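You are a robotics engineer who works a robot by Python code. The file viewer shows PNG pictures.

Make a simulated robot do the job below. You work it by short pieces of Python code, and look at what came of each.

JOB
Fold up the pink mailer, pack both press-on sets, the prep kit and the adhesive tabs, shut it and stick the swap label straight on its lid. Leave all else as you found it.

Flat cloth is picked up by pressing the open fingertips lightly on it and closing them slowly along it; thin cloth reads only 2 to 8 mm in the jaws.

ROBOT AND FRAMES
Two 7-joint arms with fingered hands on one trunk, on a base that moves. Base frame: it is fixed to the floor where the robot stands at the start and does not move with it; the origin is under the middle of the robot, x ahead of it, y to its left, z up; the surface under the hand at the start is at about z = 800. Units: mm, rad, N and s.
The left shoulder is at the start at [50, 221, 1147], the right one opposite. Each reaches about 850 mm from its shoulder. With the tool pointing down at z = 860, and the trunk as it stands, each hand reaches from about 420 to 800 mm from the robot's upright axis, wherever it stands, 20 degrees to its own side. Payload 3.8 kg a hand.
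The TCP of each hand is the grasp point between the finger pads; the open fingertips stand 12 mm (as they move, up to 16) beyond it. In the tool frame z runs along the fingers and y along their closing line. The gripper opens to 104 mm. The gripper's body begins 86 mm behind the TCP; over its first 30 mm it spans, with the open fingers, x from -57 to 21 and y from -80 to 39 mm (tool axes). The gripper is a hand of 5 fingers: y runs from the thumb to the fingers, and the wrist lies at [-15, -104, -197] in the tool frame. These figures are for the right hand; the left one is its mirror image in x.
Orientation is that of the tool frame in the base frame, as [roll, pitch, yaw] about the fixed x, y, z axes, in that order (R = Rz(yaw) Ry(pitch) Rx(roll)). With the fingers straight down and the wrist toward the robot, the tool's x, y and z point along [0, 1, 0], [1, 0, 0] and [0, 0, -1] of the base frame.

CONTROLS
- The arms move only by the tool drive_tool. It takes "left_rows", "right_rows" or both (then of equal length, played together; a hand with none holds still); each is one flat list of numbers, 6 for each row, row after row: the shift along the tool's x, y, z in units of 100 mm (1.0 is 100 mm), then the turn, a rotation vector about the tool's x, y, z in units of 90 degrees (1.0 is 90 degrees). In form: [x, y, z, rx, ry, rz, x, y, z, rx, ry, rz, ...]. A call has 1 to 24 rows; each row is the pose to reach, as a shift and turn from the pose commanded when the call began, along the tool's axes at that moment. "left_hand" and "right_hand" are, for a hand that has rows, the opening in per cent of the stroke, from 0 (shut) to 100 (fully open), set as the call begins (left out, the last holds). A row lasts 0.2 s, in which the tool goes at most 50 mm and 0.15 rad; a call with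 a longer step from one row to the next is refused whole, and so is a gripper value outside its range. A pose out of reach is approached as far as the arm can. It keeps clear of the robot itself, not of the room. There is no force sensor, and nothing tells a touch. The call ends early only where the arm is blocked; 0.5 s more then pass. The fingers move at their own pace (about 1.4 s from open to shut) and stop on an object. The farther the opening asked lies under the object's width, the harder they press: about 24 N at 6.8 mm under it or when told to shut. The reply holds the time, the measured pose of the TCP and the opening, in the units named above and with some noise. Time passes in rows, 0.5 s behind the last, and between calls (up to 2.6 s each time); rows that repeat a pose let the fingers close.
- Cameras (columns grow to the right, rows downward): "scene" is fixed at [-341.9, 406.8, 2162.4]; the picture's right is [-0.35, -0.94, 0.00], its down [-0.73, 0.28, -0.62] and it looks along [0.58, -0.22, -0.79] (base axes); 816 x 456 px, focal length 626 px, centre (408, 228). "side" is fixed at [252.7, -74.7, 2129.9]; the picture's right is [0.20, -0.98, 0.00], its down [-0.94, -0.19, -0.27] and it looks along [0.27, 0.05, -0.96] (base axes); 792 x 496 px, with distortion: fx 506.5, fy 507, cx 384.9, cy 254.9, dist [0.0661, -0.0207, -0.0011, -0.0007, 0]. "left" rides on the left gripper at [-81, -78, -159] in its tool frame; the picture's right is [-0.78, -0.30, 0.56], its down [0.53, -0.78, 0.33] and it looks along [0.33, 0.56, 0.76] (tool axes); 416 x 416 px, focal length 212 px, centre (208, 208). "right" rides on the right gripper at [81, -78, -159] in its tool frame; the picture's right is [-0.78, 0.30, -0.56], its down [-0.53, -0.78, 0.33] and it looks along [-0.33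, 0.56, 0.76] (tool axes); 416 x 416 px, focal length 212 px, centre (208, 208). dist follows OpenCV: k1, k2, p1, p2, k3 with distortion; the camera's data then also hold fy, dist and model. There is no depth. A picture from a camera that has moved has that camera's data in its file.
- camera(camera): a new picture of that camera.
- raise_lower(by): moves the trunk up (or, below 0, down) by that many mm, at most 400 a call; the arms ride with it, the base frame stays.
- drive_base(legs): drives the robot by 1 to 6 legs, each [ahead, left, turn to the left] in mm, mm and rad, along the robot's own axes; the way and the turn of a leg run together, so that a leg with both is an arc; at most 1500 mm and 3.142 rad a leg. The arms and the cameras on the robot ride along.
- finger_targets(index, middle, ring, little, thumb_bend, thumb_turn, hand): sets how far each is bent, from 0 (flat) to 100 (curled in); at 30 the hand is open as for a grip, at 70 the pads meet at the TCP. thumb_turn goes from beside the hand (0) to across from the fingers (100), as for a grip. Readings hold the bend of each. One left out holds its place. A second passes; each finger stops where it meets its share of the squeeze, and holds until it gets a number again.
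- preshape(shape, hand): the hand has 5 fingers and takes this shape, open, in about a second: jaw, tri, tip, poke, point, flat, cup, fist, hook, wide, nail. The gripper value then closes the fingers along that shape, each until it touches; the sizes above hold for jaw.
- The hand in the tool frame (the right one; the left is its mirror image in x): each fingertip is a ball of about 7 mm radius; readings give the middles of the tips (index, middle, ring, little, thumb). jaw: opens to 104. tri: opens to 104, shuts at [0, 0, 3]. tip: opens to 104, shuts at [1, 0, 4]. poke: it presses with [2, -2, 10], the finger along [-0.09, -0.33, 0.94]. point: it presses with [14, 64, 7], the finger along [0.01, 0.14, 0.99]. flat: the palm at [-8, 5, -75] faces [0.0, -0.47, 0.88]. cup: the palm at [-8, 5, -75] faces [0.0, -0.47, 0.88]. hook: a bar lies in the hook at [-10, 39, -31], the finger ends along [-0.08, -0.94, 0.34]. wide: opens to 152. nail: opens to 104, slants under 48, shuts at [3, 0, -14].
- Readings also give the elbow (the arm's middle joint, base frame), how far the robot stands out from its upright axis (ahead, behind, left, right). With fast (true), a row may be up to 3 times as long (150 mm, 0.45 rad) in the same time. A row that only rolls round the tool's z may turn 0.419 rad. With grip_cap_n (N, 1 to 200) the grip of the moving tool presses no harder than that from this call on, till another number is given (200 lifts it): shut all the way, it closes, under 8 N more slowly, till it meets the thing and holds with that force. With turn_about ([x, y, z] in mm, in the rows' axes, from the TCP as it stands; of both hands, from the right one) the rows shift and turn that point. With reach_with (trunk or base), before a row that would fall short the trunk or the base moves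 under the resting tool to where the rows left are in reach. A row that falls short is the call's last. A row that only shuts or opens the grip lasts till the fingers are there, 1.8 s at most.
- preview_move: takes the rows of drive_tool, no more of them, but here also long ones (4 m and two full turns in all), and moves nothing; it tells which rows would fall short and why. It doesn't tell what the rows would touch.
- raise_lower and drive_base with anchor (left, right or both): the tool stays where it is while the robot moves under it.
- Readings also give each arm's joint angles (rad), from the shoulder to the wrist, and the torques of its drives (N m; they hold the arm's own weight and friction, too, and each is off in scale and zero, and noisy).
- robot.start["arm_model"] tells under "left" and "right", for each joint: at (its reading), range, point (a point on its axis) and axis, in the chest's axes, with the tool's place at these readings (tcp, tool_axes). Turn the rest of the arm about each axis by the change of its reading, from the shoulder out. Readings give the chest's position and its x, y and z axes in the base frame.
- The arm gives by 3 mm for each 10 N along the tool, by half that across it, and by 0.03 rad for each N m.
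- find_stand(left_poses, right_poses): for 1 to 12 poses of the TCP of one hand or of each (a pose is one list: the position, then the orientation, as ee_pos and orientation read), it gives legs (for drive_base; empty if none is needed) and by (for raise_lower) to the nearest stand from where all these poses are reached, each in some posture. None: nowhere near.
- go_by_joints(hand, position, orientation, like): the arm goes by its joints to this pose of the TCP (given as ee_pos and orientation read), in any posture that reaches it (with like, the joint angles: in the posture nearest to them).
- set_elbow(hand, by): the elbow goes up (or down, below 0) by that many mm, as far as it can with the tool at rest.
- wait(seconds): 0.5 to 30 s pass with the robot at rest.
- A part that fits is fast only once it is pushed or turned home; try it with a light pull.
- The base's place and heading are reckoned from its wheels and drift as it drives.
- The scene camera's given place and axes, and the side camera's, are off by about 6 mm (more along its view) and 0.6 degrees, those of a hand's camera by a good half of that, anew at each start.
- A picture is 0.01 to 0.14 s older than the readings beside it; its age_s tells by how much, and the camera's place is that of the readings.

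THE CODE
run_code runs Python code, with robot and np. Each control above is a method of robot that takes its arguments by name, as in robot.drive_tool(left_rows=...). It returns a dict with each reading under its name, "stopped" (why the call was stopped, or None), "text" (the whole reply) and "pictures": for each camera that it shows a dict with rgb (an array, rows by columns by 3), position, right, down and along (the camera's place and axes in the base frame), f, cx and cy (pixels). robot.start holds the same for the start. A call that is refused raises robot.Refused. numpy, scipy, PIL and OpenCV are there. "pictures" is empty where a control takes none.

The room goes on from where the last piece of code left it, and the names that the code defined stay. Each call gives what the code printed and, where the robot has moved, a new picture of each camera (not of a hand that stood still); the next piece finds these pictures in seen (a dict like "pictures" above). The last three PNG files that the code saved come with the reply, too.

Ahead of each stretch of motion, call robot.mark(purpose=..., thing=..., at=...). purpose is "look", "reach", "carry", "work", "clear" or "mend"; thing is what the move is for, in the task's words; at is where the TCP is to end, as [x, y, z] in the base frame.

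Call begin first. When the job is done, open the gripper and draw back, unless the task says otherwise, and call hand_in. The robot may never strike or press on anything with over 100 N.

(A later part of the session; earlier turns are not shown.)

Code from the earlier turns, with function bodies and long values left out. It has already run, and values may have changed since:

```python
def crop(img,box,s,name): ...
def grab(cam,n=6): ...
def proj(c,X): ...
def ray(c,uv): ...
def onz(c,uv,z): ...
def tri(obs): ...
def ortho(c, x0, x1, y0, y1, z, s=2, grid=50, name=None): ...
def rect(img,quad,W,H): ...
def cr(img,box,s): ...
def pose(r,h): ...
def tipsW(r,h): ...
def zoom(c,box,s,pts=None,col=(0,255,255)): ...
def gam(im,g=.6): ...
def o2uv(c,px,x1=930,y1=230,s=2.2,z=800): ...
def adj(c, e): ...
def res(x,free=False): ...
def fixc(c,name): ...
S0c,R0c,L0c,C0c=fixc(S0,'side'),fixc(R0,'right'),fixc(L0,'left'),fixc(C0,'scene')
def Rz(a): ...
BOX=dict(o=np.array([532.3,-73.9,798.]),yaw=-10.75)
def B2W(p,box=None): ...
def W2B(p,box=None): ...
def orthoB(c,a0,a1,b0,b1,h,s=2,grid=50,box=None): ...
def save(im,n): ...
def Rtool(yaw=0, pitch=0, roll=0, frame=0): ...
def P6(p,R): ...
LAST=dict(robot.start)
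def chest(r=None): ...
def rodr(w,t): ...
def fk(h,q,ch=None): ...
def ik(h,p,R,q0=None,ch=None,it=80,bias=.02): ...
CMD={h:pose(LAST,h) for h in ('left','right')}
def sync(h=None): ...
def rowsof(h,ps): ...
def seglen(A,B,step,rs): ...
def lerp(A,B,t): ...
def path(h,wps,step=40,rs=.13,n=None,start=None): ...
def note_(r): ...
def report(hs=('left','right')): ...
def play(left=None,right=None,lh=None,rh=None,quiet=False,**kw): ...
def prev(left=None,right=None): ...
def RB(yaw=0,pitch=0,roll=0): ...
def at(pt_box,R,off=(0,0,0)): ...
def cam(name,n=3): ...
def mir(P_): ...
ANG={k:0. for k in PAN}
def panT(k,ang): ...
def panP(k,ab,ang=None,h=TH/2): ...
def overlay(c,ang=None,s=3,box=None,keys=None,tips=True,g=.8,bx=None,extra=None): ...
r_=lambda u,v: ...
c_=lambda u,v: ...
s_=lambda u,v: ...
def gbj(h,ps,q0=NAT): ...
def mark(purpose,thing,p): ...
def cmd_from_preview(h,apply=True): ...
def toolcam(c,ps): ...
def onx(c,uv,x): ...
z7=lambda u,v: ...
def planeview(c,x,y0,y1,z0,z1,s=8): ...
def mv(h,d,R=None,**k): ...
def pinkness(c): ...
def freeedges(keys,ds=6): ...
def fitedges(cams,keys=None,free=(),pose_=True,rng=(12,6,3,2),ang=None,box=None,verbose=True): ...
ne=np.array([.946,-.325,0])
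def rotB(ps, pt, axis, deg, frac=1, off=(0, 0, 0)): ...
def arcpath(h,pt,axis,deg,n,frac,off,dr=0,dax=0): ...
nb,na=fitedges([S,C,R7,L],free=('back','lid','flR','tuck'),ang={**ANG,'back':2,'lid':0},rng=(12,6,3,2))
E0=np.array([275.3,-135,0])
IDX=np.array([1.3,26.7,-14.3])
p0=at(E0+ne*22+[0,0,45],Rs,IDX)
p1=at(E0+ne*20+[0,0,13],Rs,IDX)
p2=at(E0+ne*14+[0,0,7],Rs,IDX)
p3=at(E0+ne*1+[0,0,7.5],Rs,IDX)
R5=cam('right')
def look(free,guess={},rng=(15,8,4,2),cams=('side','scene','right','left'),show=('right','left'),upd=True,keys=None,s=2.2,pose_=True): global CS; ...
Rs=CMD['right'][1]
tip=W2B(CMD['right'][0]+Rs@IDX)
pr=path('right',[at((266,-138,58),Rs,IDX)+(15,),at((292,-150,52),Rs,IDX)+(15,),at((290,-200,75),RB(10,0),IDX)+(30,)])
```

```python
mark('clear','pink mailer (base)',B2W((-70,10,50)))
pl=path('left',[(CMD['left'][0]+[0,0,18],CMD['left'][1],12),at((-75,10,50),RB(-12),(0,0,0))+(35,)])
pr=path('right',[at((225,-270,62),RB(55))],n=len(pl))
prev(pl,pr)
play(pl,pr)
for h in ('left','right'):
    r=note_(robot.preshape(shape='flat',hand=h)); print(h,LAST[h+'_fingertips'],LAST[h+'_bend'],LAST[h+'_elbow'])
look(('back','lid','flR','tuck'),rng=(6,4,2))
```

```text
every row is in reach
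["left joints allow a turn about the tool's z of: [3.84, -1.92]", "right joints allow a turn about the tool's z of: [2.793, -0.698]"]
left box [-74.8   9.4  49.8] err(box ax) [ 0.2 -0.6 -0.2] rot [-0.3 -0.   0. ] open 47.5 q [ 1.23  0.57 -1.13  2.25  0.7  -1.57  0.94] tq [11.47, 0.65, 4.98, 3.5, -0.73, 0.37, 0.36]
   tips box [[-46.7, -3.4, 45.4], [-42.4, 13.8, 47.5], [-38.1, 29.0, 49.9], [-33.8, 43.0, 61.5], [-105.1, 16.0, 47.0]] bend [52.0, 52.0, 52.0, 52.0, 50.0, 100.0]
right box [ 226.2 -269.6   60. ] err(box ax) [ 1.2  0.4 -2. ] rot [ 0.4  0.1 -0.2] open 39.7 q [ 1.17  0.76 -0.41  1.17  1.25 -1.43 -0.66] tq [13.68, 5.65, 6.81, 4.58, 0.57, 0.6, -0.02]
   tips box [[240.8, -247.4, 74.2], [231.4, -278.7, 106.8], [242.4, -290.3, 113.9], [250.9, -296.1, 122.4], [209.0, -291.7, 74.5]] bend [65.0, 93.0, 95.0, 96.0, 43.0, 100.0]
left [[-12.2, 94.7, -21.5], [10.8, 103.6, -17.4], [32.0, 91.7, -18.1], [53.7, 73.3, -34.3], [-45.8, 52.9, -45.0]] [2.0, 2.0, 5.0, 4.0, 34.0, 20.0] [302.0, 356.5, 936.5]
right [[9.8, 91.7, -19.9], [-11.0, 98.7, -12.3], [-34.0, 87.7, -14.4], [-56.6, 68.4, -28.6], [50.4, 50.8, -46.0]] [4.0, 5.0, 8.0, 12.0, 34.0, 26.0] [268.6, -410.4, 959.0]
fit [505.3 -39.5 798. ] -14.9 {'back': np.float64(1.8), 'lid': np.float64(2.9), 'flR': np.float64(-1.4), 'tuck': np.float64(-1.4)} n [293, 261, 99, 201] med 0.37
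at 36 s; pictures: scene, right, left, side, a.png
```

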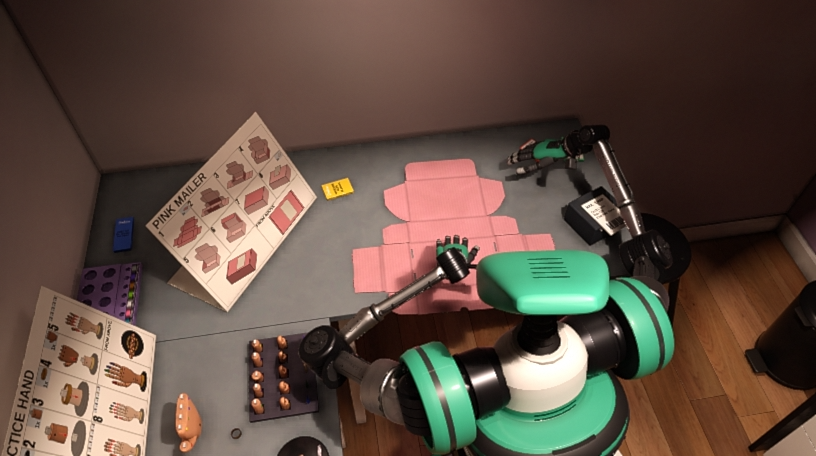

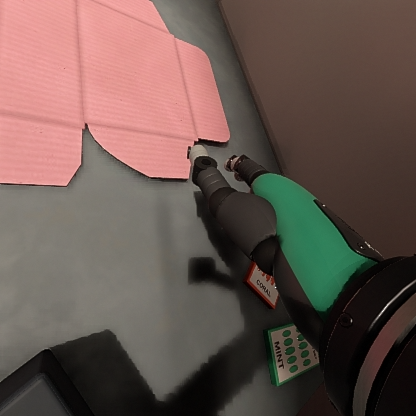

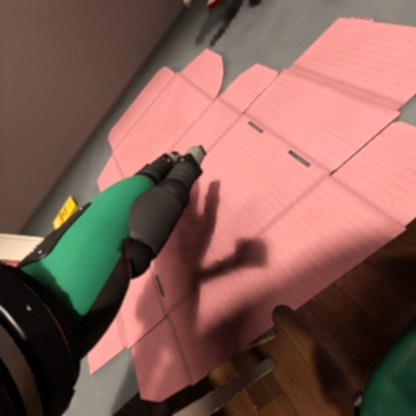

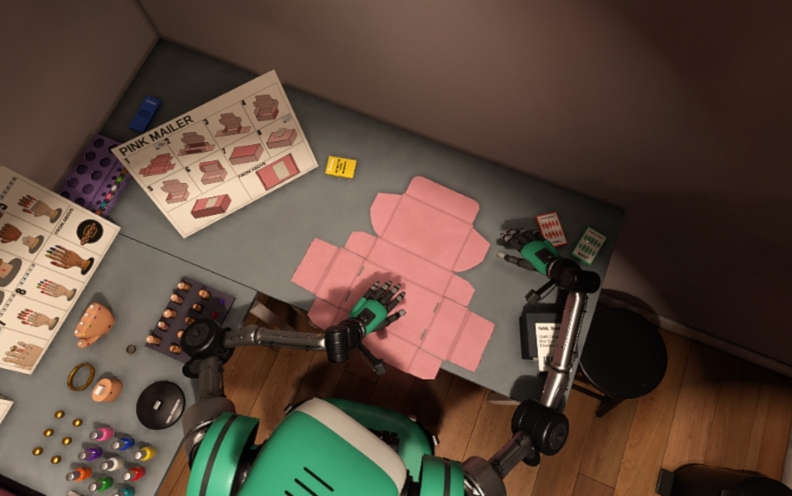

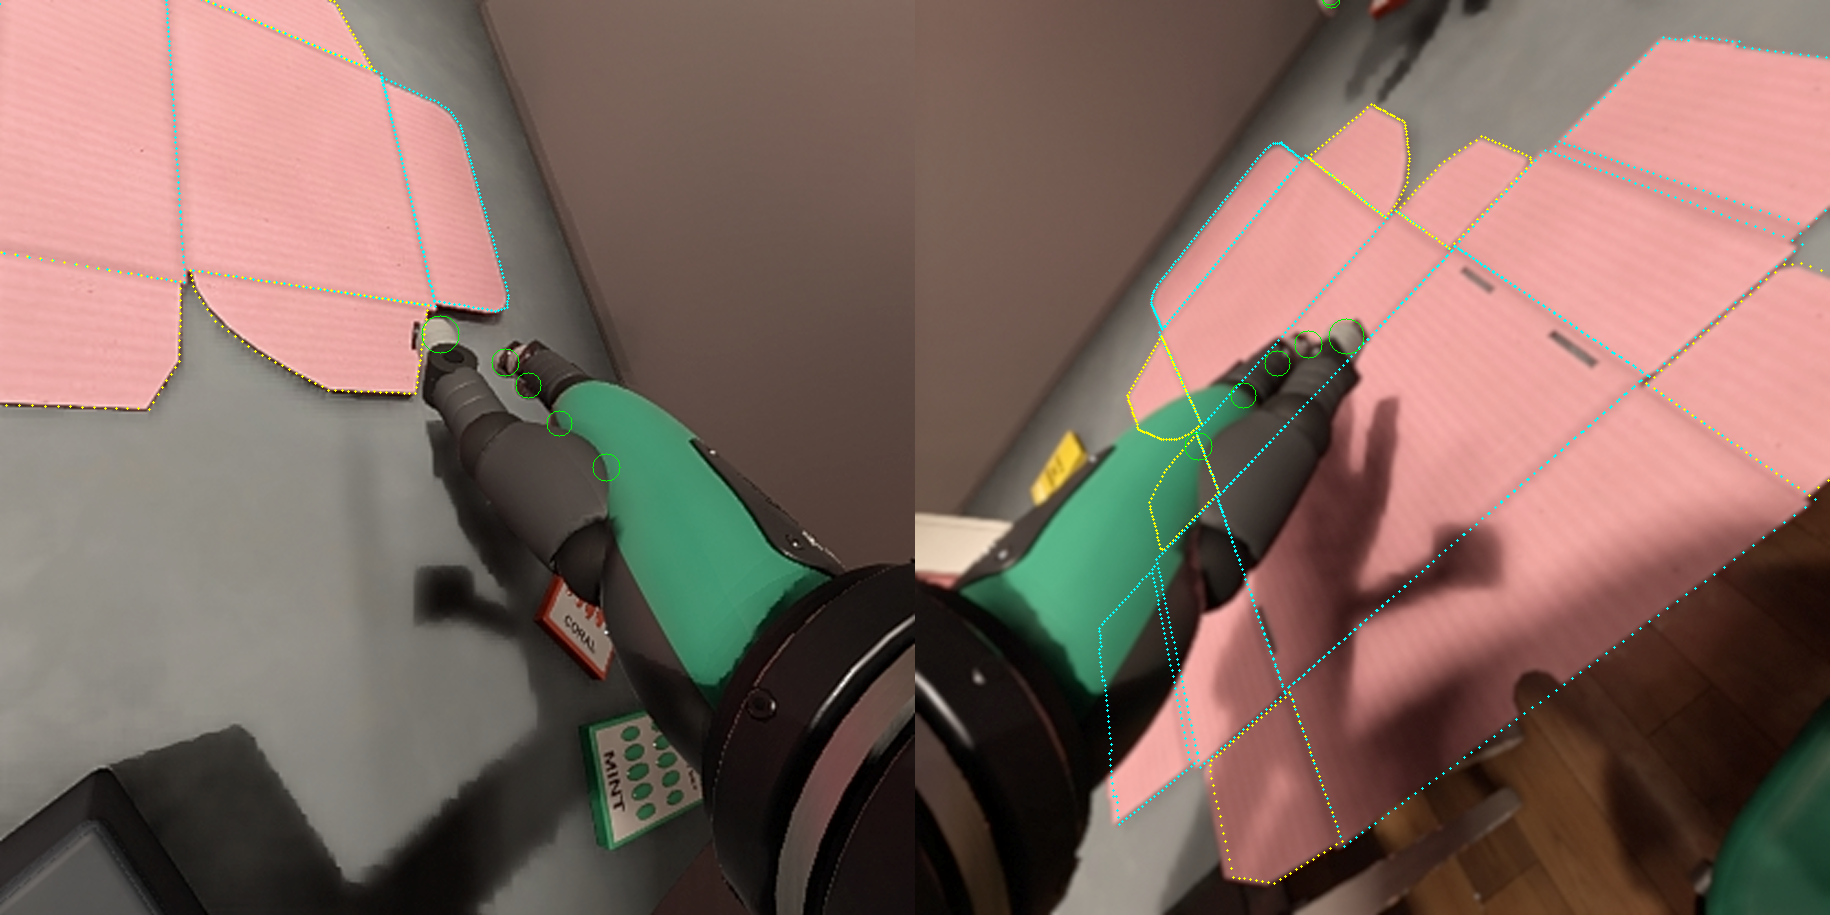

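```python
r=note_(robot.finger_targets(thumb_bend=0,thumb_turn=15,hand='right')); print(LAST['right_fingertips'],LAST['right_bend'])
FL={h:np.array(LAST[h+'_fingertips']) for h in ('left','right')}
Rl=RB(-25); Rr=RB(80)
pl=path('left',[at((12,-55,22),Rl,FL['left'][1])+(30,),at((12,-55,3),Rl,FL['left'][1])+(6,)])
pr=path('right',[at((248,-197,20),Rr,FL['right'][1])+(25,),at((248,-190,8),Rr,FL['right'][1])+(6,)],n=len(pl))
for th in (0,30,60,90,130):
    t=np.radians(th); ps=at((74+88*np.cos(t)+8*np.sin(t),-105,max(12,88*np.sin(t)-8*np.cos(t))),RB(97,12),FL['right'][0]); q,e,er,pts=ik('right',*ps); print(th,q.round(2),round(e,1),round(er,1),pts[3].round(0),pts[5].round(0))
q,e,er,pts=ik('right',*pr[-1]); print(q.round(2),e,pts[3].round(0),pts[5].round(0))
prev(pl,pr)
```

```text
[[11.1, 95.1, -25.1], [-12.0, 106.0, -19.2], [-33.0, 98.0, -23.5], [-55.3, 75.1, -35.4], [99.6, -18.7, -53.2]] [1.0, 0.0, 0.0, 0.0, 10.0, 20.0]
0 [ 1.24  0.59 -0.64  0.75  1.7  -1.53 -1.52] 0.0 0.0 [ 303. -370.  953.] [ 629. -415.  937.]
30 [ 1.23  0.66 -0.67  0.88  1.75 -1.52 -1.43] 0.0 0.0 [ 293. -386.  956.] [ 621. -413.  962.]
60 [ 1.17  0.79 -0.67  1.16  1.82 -1.5  -1.28] 0.0 0.0 [ 266. -417.  957.] [ 593. -405.  997.]
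90 [ 1.04  0.91 -0.59  1.43  1.86 -1.45 -1.15] 0.0 0.0 [ 232. -443.  952.] [ 552. -394. 1013.]
130 [ 0.75  1.01 -0.41  1.71  1.86 -1.37 -1.08] 0.0 0.0 [ 182. -463.  937.] [ 495. -379.  997.]
[ 1.31  0.73 -0.69  0.76  1.56 -1.46 -1.31] 4.2537719614005497e-13 [ 290. -404.  978.] [ 610. -479.  984.]
every row is in reach
at 37 s; pictures: scene, right, side
```

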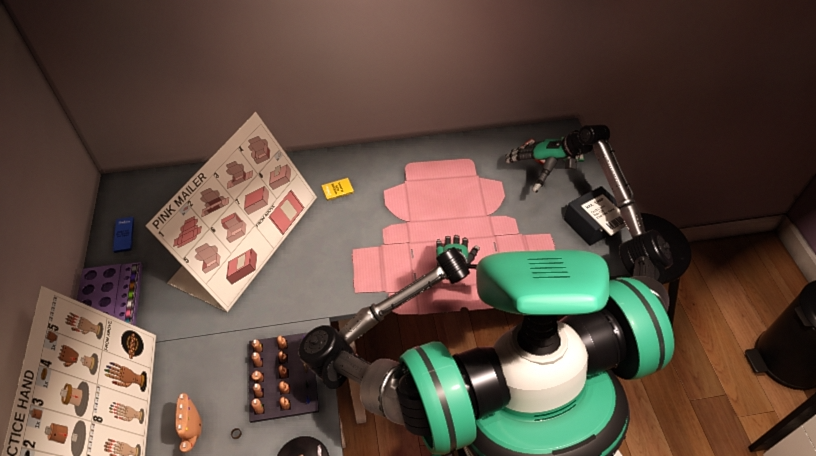

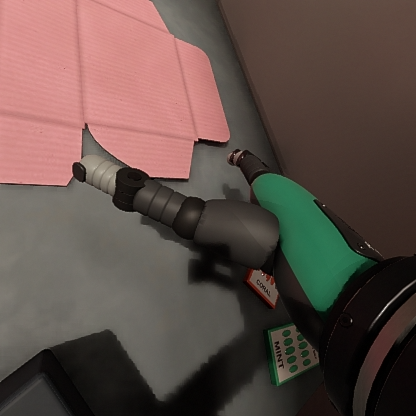

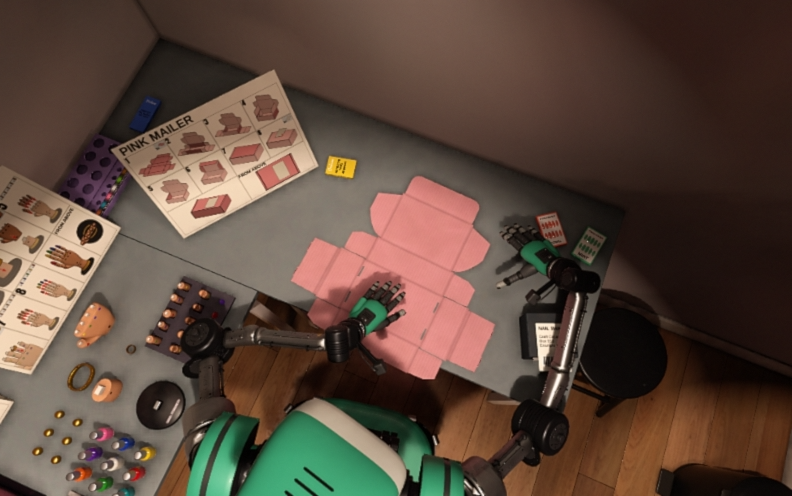

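```python
r=note_(robot.finger_targets(index=7,ring=5,hand='right')); print(LAST['right_fingertips'],LAST['right_bend'])
FL={h:np.array(LAST[h+'_fingertips']) for h in ('left','right')}
Rr=RB(73); zlow=FL['right'][:3,2].max()-FL['right'][1,2]
pl=path('left',[at((12,-55,22),Rl,FL['left'][1])+(30,),at((12,-55,3),Rl,FL['left'][1])+(6,)])
pr=path('right',[at((247,-193,22),Rr,FL['right'][1])+(25,),at((250,-186,8+zlow),Rr,FL['right'][1])+(6,)],n=len(pl))
mark('reach','pink mailer (hold the base, get under the lid)',pr[-1])
play(pl,pr); print(LAST['left_fingertips'],LAST['right_fingertips'],LAST['left_elbow'],LAST['right_elbow'])
look(('back','lid','flR','tuck'),rng=(6,4,2))
save(np.hstack([overlay(CS['right'],s=6,box=(170,100,310,220),g=.5),overlay(CS['left'],s=6,box=(150,0,290,120),g=.5)]),'b.png')
```

```text
[[9.8, 88.1, -16.1], [-12.0, 106.0, -19.2], [-30.7, 94.1, -17.7], [-55.3, 75.1, -35.4], [102.4, -55.5, -69.1]] [6.0, 0.0, 5.0, 0.0, 5.0, 15.0]
["left joints allow a turn about the tool's z of: [3.665, -0.873]", "right joints allow a turn about the tool's z of: [3.316, -0.349]"]
left box [-90.7 -18.5 -15.6] err(box ax) [-1.8  0.8  1.6] rot [-0.4 -0.9  0.3] open 0.1 q [ 1.12  0.6  -1.25  2.22  0.6  -1.34  0.77] tq [7.93, 1.85, 2.53, 3.27, -0.16, 0.02, 0.29]
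   tips box [[-8.3, -69.6, 10.7], [12.9, -54.0, 9.1], [11.3, -30.9, 10.9], [0.2, 0.1, 22.6], [-56.8, -80.1, 32.0]] bend [0.0, 0.0, 0.0, 0.0, 70.0, 0.0]
right box [ 207.6 -284.5   -8.7] err(box ax) [ 0.  -0.7 -0.6] rot [ 0.3 -0.  -0.2] open 164.9 q [ 1.11  0.72 -0.4   0.99  1.36 -1.47 -1.1 ] tq [13.07, 5.72, 6.06, 5.0, 0.8, 0.28, -0.1]
   tips box [[224.2, -197.5, 7.8], [250.3, -186.9, 11.0], [265.9, -204.9, 9.9], [282.6, -229.3, 26.9], [93.6, -310.2, 61.1]] bend [6.0, 0.0, 5.0, 0.0, 0.0, 19.0]
[[-11.8, 96.6, -24.9], [11.2, 109.3, -22.9], [31.5, 98.2, -24.8], [55.1, 75.4, -36.8], [-41.5, 57.3, -46.9]] [[9.8, 88.1, -16.1], [-12.0, 106.0, -19.2], [-32.2, 93.4, -18.2], [-55.3, 75.1, -35.4], [101.5, -57.8, -69.9]] [279.1, 362.6, 916.3] [269.2, -405.9, 946.0]
fit [505.3 -39.5 798. ] -14.81 {'back': np.float64(2.3), 'lid': np.float64(1.9), 'flR': np.float64(-0.2), 'tuck': np.float64(-0.3)} n [287, 255, 121, 182] med 0.38
at 40 s; pictures: scene, right, left, side, a.png, b.png
```

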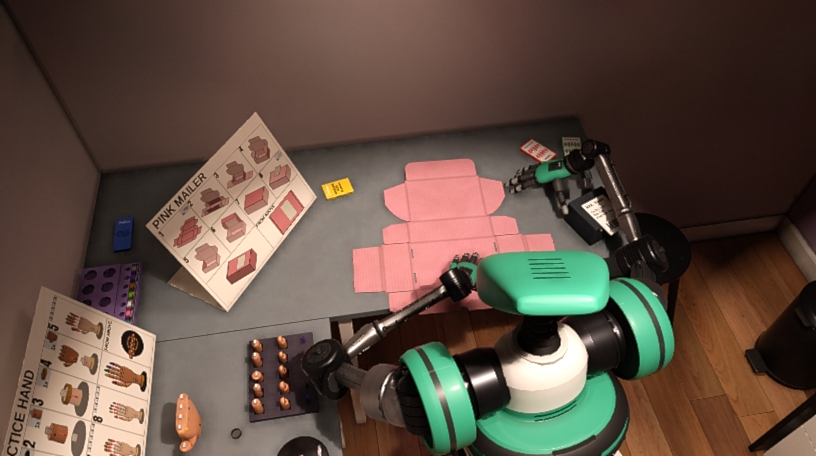

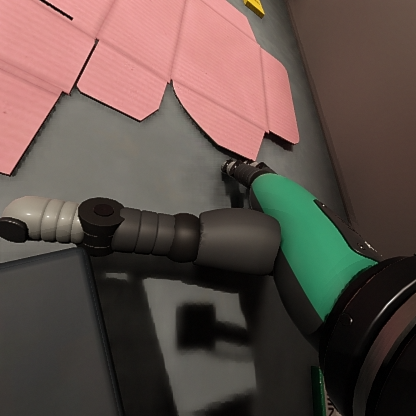

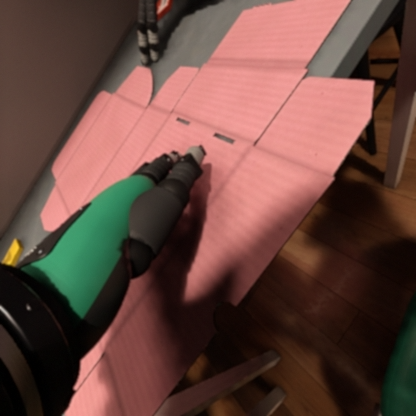

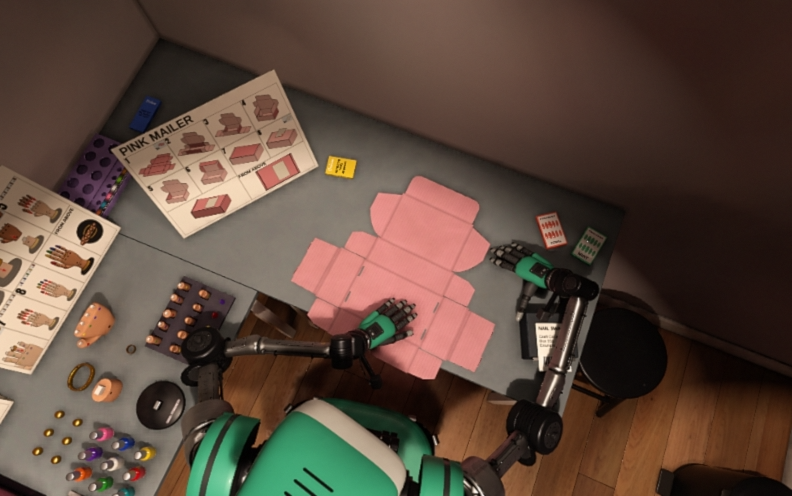

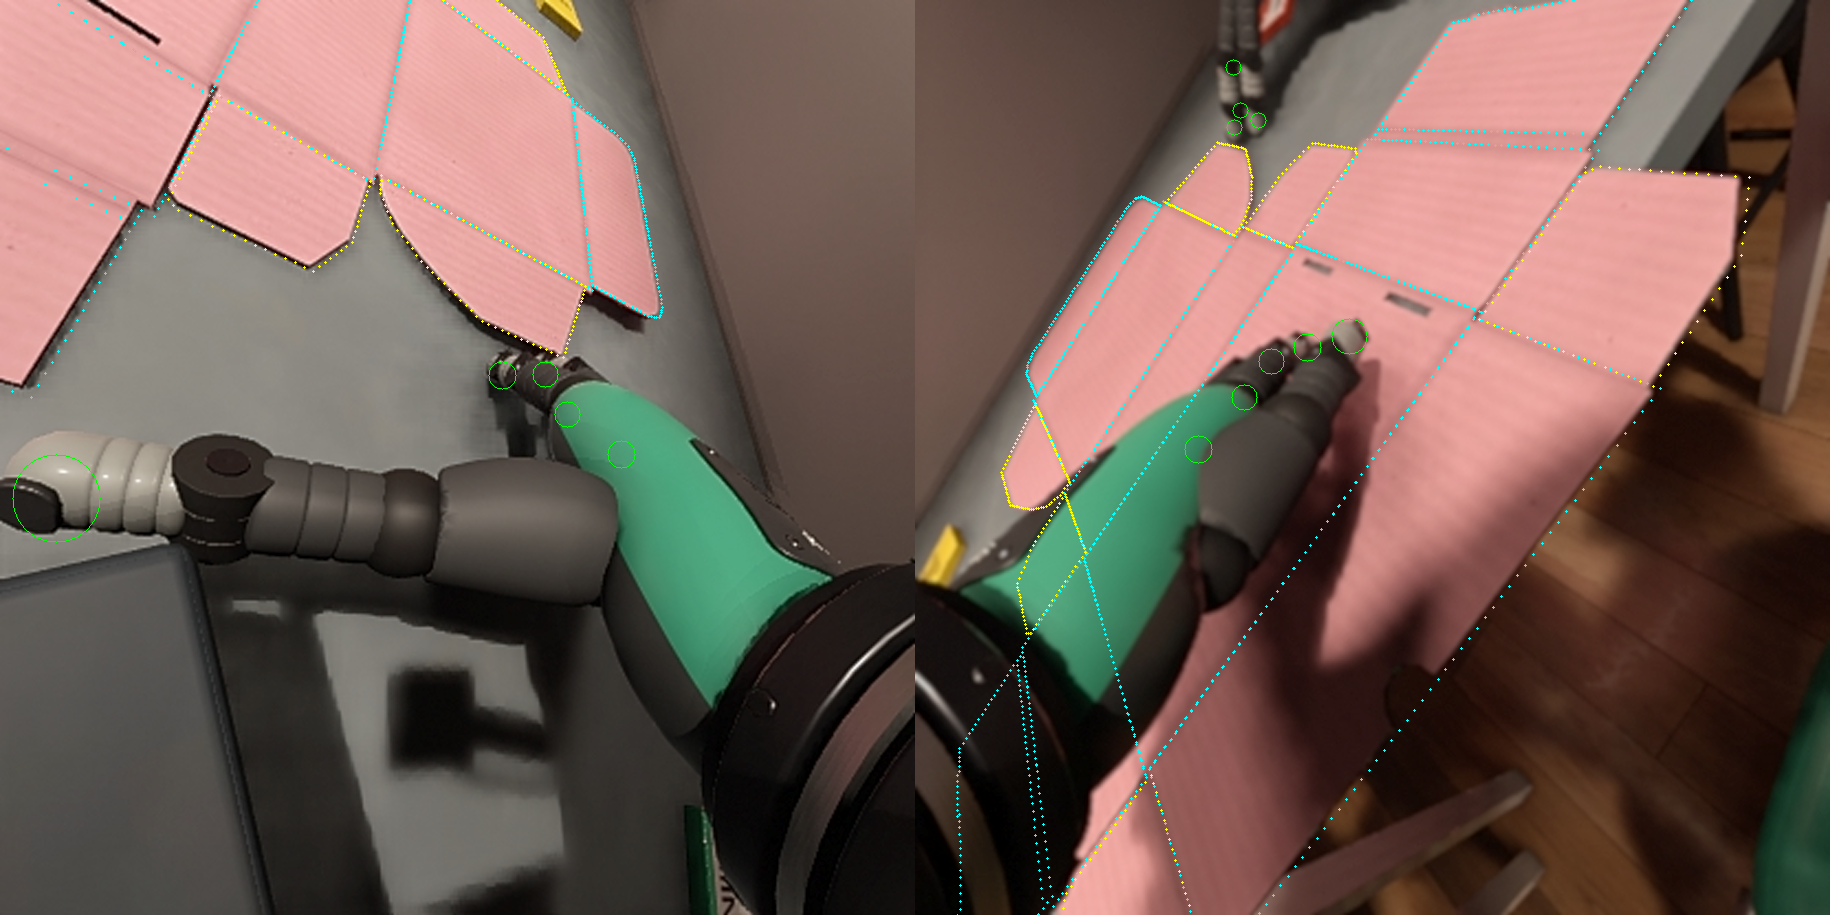

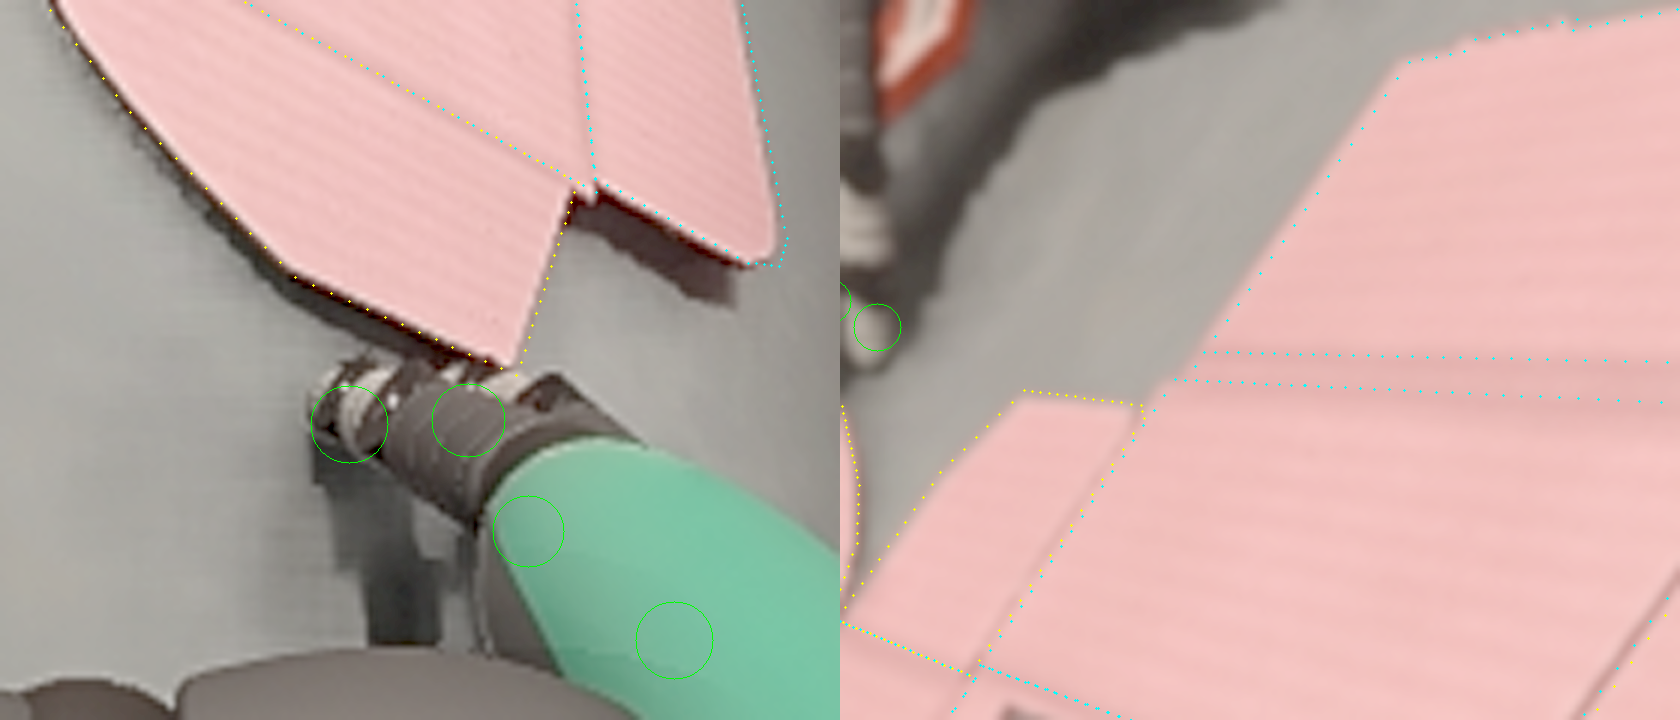

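```python
a=zoom(CS['right'],(200,115,280,185),11,tipsW(LAST,'right')[:3]); b=zoom(CS['left'],(115,25,195,95),11,tipsW(LAST,'right')[:3])
save(np.hstack([gam(a,.5),gam(b,.5)]),'a.png')
save(gam(np.hstack([zoom(S0c,(500,285,600,385),7),zoom(CS['side'],(500,285,600,385),7)]),.55),'b.png')
```

```text
at 40 s; pictures: a.png, b.png
```

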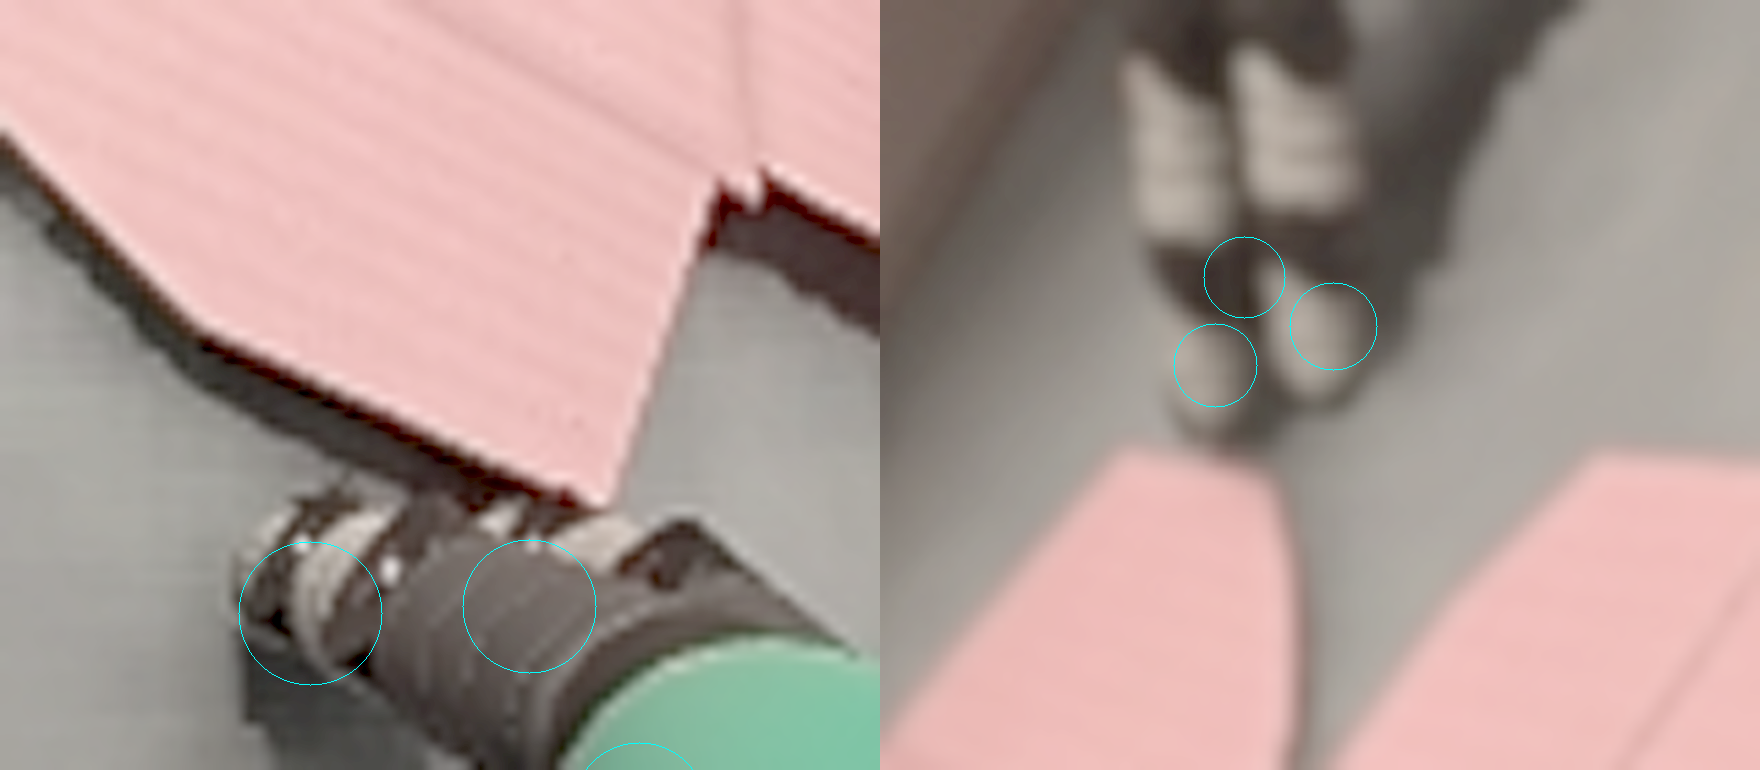

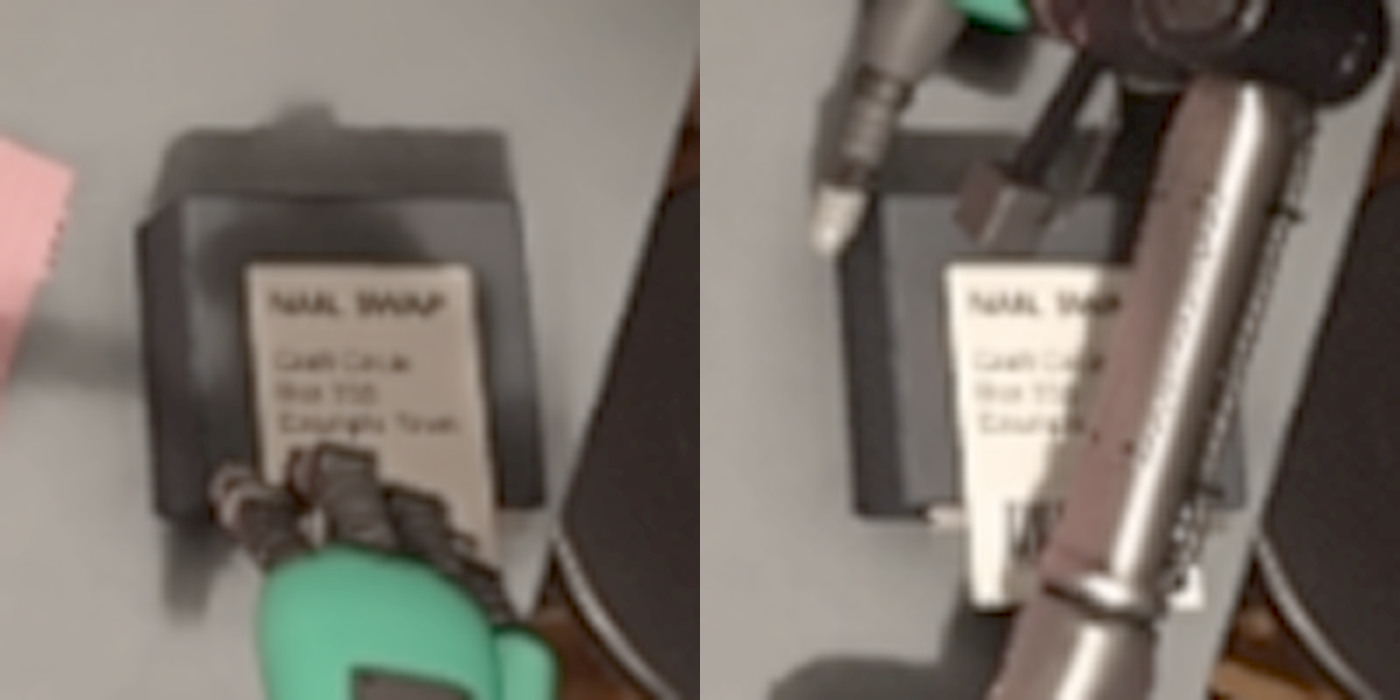

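```python
rr=lambda u,v:(CS['right'],(200+u/11,115+v/11)); ll=lambda u,v:(CS['left'],(115+(u-880)/11,25+v/11))
for o in ([rr(607,503),ll(1122,452)],[rr(200,322),ll(1272,480)],[(CS['right'],(310/2.2,264/2.2)),ll(1598,452)]):
    X,e=tri(o); print(W2B(X).round(1),e)
```

```text
[ 261.5 -169.1   11.9] [array([ 0.1, -0. ]), array([0., 0.])]
[ 209.1 -170.     8.2] [array([-0.3,  0.3]), array([-0.3, -0.1])]
[ 127.8 -182.8    3.7] [array([ 0., -0.]), array([0., 0.])]
at 40 s; pictures: none, as the robot has not moved
```

```python
r=note_(robot.finger_targets(middle=4,thumb_bend=13,thumb_turn=20,hand='right')); print(LAST['right_fingertips'],LAST['right_bend'])
FR=np.array(LAST['right_fingertips']); Rr=RB(75,9)
pr=path('right',[at((255,-184,8.2),Rr,FR[1])+(5,),at((255,-160,8.5),Rr,FR[1])+(6,)],rs=.06)
pl=mv('left',(0,0,-5),step=2.5)
mark('work','pink mailer (get under the lid)',pr[-1])
play(pl,pr); print(LAST['left_fingertips'],LAST['right_fingertips'])
look(('back','lid','flR','tuck'),dict(back=3,lid=3,flR=3),rng=(8,4,2),show=None)
save(np.hstack([overlay(CS['right'],s=6,box=(170,100,310,220),g=.5),overlay(CS['left'],s=6,box=(100,0,240,120),g=.5)]),'b.png')
```

```text
[[11.0, 88.7, -16.9], [-11.3, 100.2, -12.9], [-32.2, 93.4, -18.2], [-55.3, 75.1, -35.4], [98.4, -55.0, -60.3]] [7.0, 5.0, 5.0, 0.0, 10.0, 21.0]
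["left joints allow a turn about the tool's z of: [3.665, -0.873]", "right joints allow a turn about the tool's z of: [3.316, -0.349]"]
left box [-87.4 -19.7 -15.2] err(box ax) [ 1.5 -0.6  7. ] rot [-1.2 -2.1  0.2] open 0.1 q [ 1.11  0.6  -1.25  2.23  0.57 -1.32  0.77] tq [6.0, 2.24, -0.24, 2.85, 0.88, -1.12, 0.21]
   tips box [[-5.9, -70.8, 13.6], [13.2, -55.5, 9.3], [13.6, -30.7, 13.4], [2.6, -1.1, 25.1], [-54.9, -81.0, 33.7]] bend [0.0, 0.0, 1.0, 0.0, 70.0, 0.0]
right box [ 217.9 -249.3  -19.3] err(box ax) [-1.1  1.4  0.6] rot [0.2 0.2 0.2] open 159.3 q [ 1.12  0.64 -0.35  0.88  1.43 -1.42 -1.22] tq [13.91, 5.55, 5.82, 5.09, 1.12, 0.25, -0.01]
   tips box [[229.2, -164.4, 11.4], [257.8, -159.7, 8.6], [272.1, -171.2, 13.2], [289.1, -197.2, 27.2], [106.8, -284.8, 33.4]] bend [8.0, 5.0, 5.0, 0.0, 11.0, 20.0]
[[-11.8, 96.6, -24.9], [10.1, 107.3, -20.0], [32.8, 97.4, -24.3], [55.1, 75.4, -36.8], [-41.5, 57.3, -46.9]] [[11.0, 88.7, -16.9], [-15.5, 100.0, -12.4], [-32.2, 93.4, -18.2], [-55.3, 75.1, -35.4], [98.5, -53.8, -61.4]]
fit [504.4 -38.3 798. ] -12.62 {'back': np.float64(2.4), 'lid': np.float64(7.5), 'flR': np.float64(1.5), 'tuck': np.float64(-1.4)} n [274, 241, 116, 170] med 0.46
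at 43 s; pictures: scene, right, side, b.png
```

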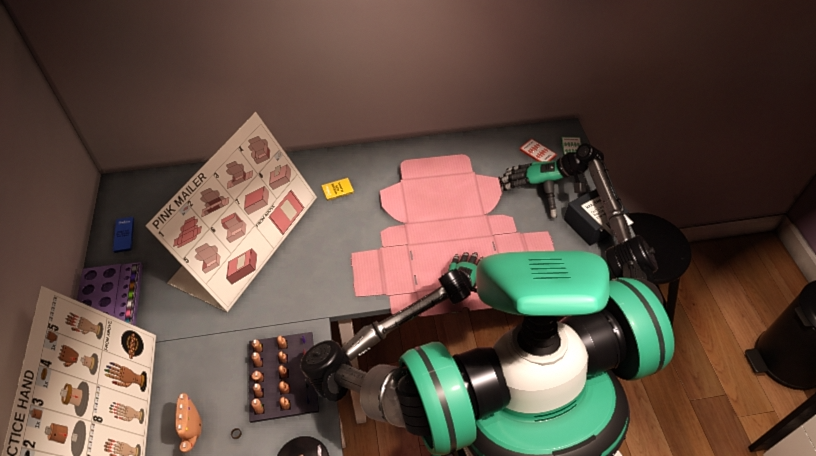

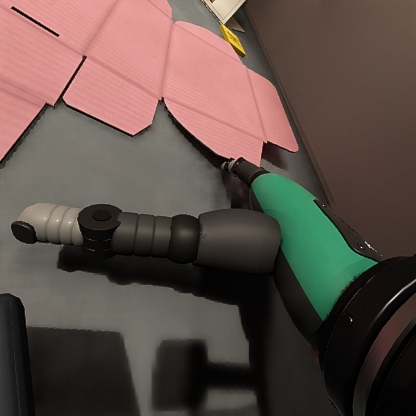

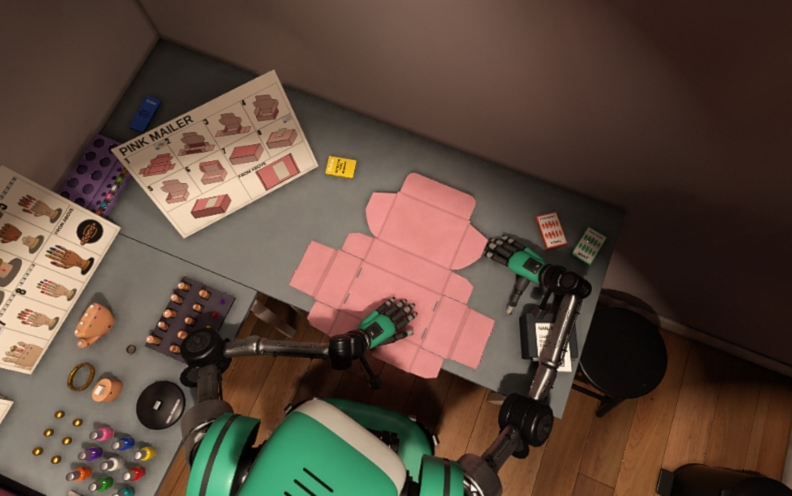

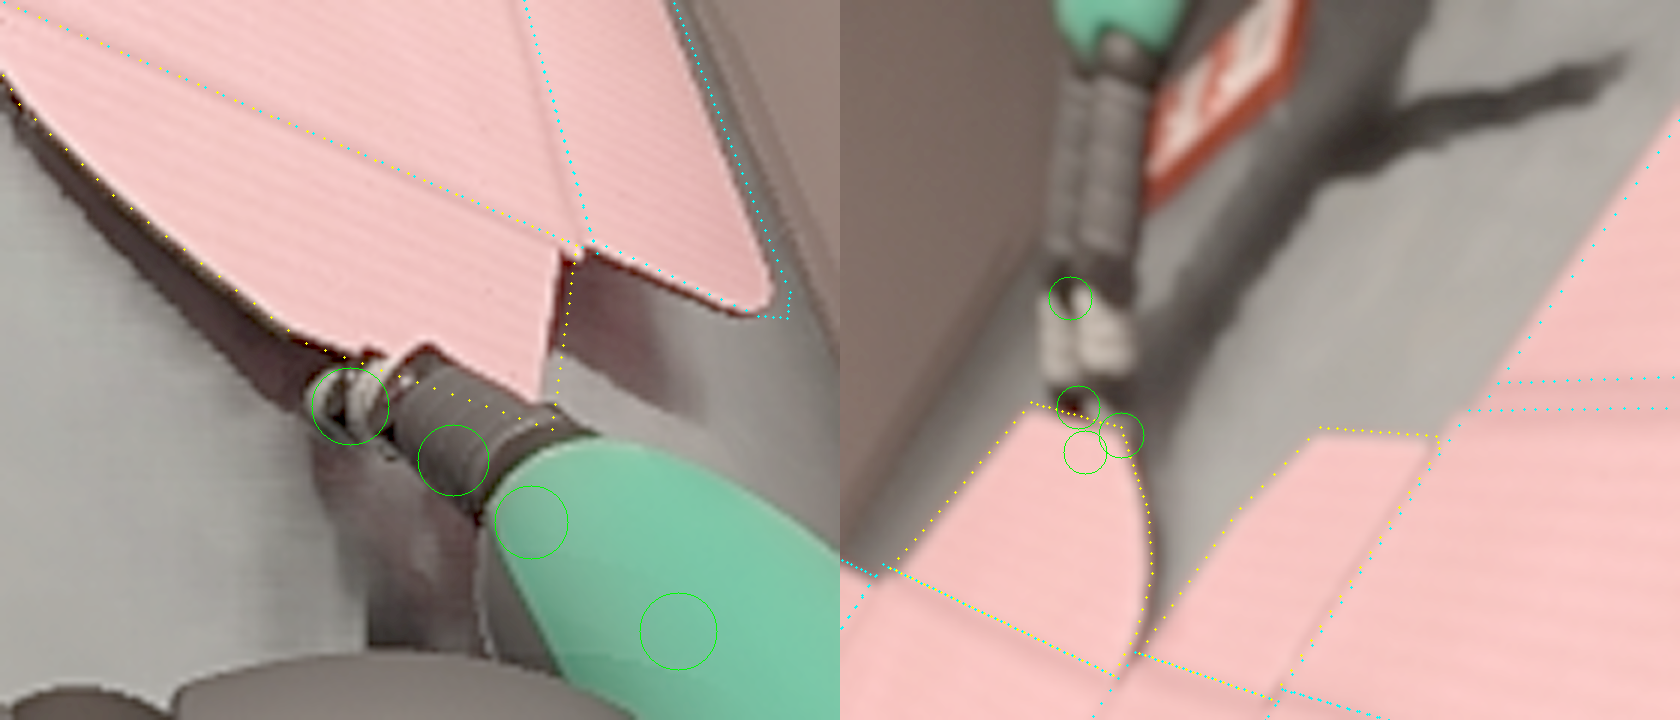

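```python
r=note_(robot.finger_targets(index=11,middle=3,ring=9,little=22,hand='left')); report(['left'])
FR=np.array(LAST['right_fingertips']); FI=FR[0]
def backpt(th,r,b,gap=8.5):
    t=np.radians(th); return np.array([74.2+r*np.cos(t)+gap*np.sin(t),b,1+r*np.sin(t)-gap*np.cos(t)])
print(W2B(tipsW(LAST,'right')[0]))
pr=path('right',[at((222,-168,32),RB(80,18),FI)+(10,),at((200,-142,42),RB(87,22),FI)+(12,),at((168,-118,45),RB(94,22),FI)+(12,)],rs=.08)
prev(right=pr)
mark('work','pink mailer (back wall)',pr[-1])
play(right=pr); print(LAST['right_fingertips'],LAST['right_elbow'])
look(('back','lid','flR'),dict(back=27,lid=8,flR=5),rng=(25,12,5,3,2))
```

```text
left box [-86.7 -17.8 -13.3] err(box ax) [ 1.7 -1.1  8.9] rot [-1.3 -2.5  0.3] open 39.5 q [ 1.11  0.6  -1.25  2.23  0.56 -1.32  0.77] tq [4.52, 4.19, -1.7, 1.92, 1.67, -1.98, 0.2]
   tips box [[-10.5, -68.0, 10.5], [9.8, -54.8, 9.8], [8.4, -30.4, 10.0], [-10.9, -1.1, 12.8], [-56.8, -80.2, 35.9]] bend [3.0, 1.0, 5.0, 21.0, 73.0, 6.0]
[ 224.08170633 -174.18345952    9.96554376]
every row is in reach
["right joints allow a turn about the tool's z of: [3.665, 0.0]"]
right box [ 185.6 -194.3   -3.1] err(box ax) [ 1.7 -0.9 -0.5] rot [-0.3 -0.1 -0.3] open 159.7 q [ 1.25  0.49 -0.32  0.61  1.55 -1.65 -1.58] tq [16.83, 0.6, 3.92, 6.11, 2.14, -0.62, -0.09]
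   tips box [[171.3, -118.0, 45.1], [191.0, -103.3, 50.4], [212.5, -112.4, 48.5], [237.0, -134.2, 57.7], [92.0, -273.2, 33.8]] bend [7.0, 1.0, 5.0, 0.0, 10.0, 20.0]
[[9.3, 89.4, -16.3], [-11.3, 103.8, -16.2], [-32.2, 93.4, -18.2], [-55.3, 75.1, -35.4], [98.5, -53.8, -61.4]] [316.3, -352.0, 954.1]
fit [499.2 -35.9 798. ] -9.69 {'back': np.float64(22.4), 'lid': np.float64(10.8), 'flR': np.float64(23.1)} n [265, 218, 145, 120] med 0.44
at 47 s; pictures: scene, right, left, side, a.png
```

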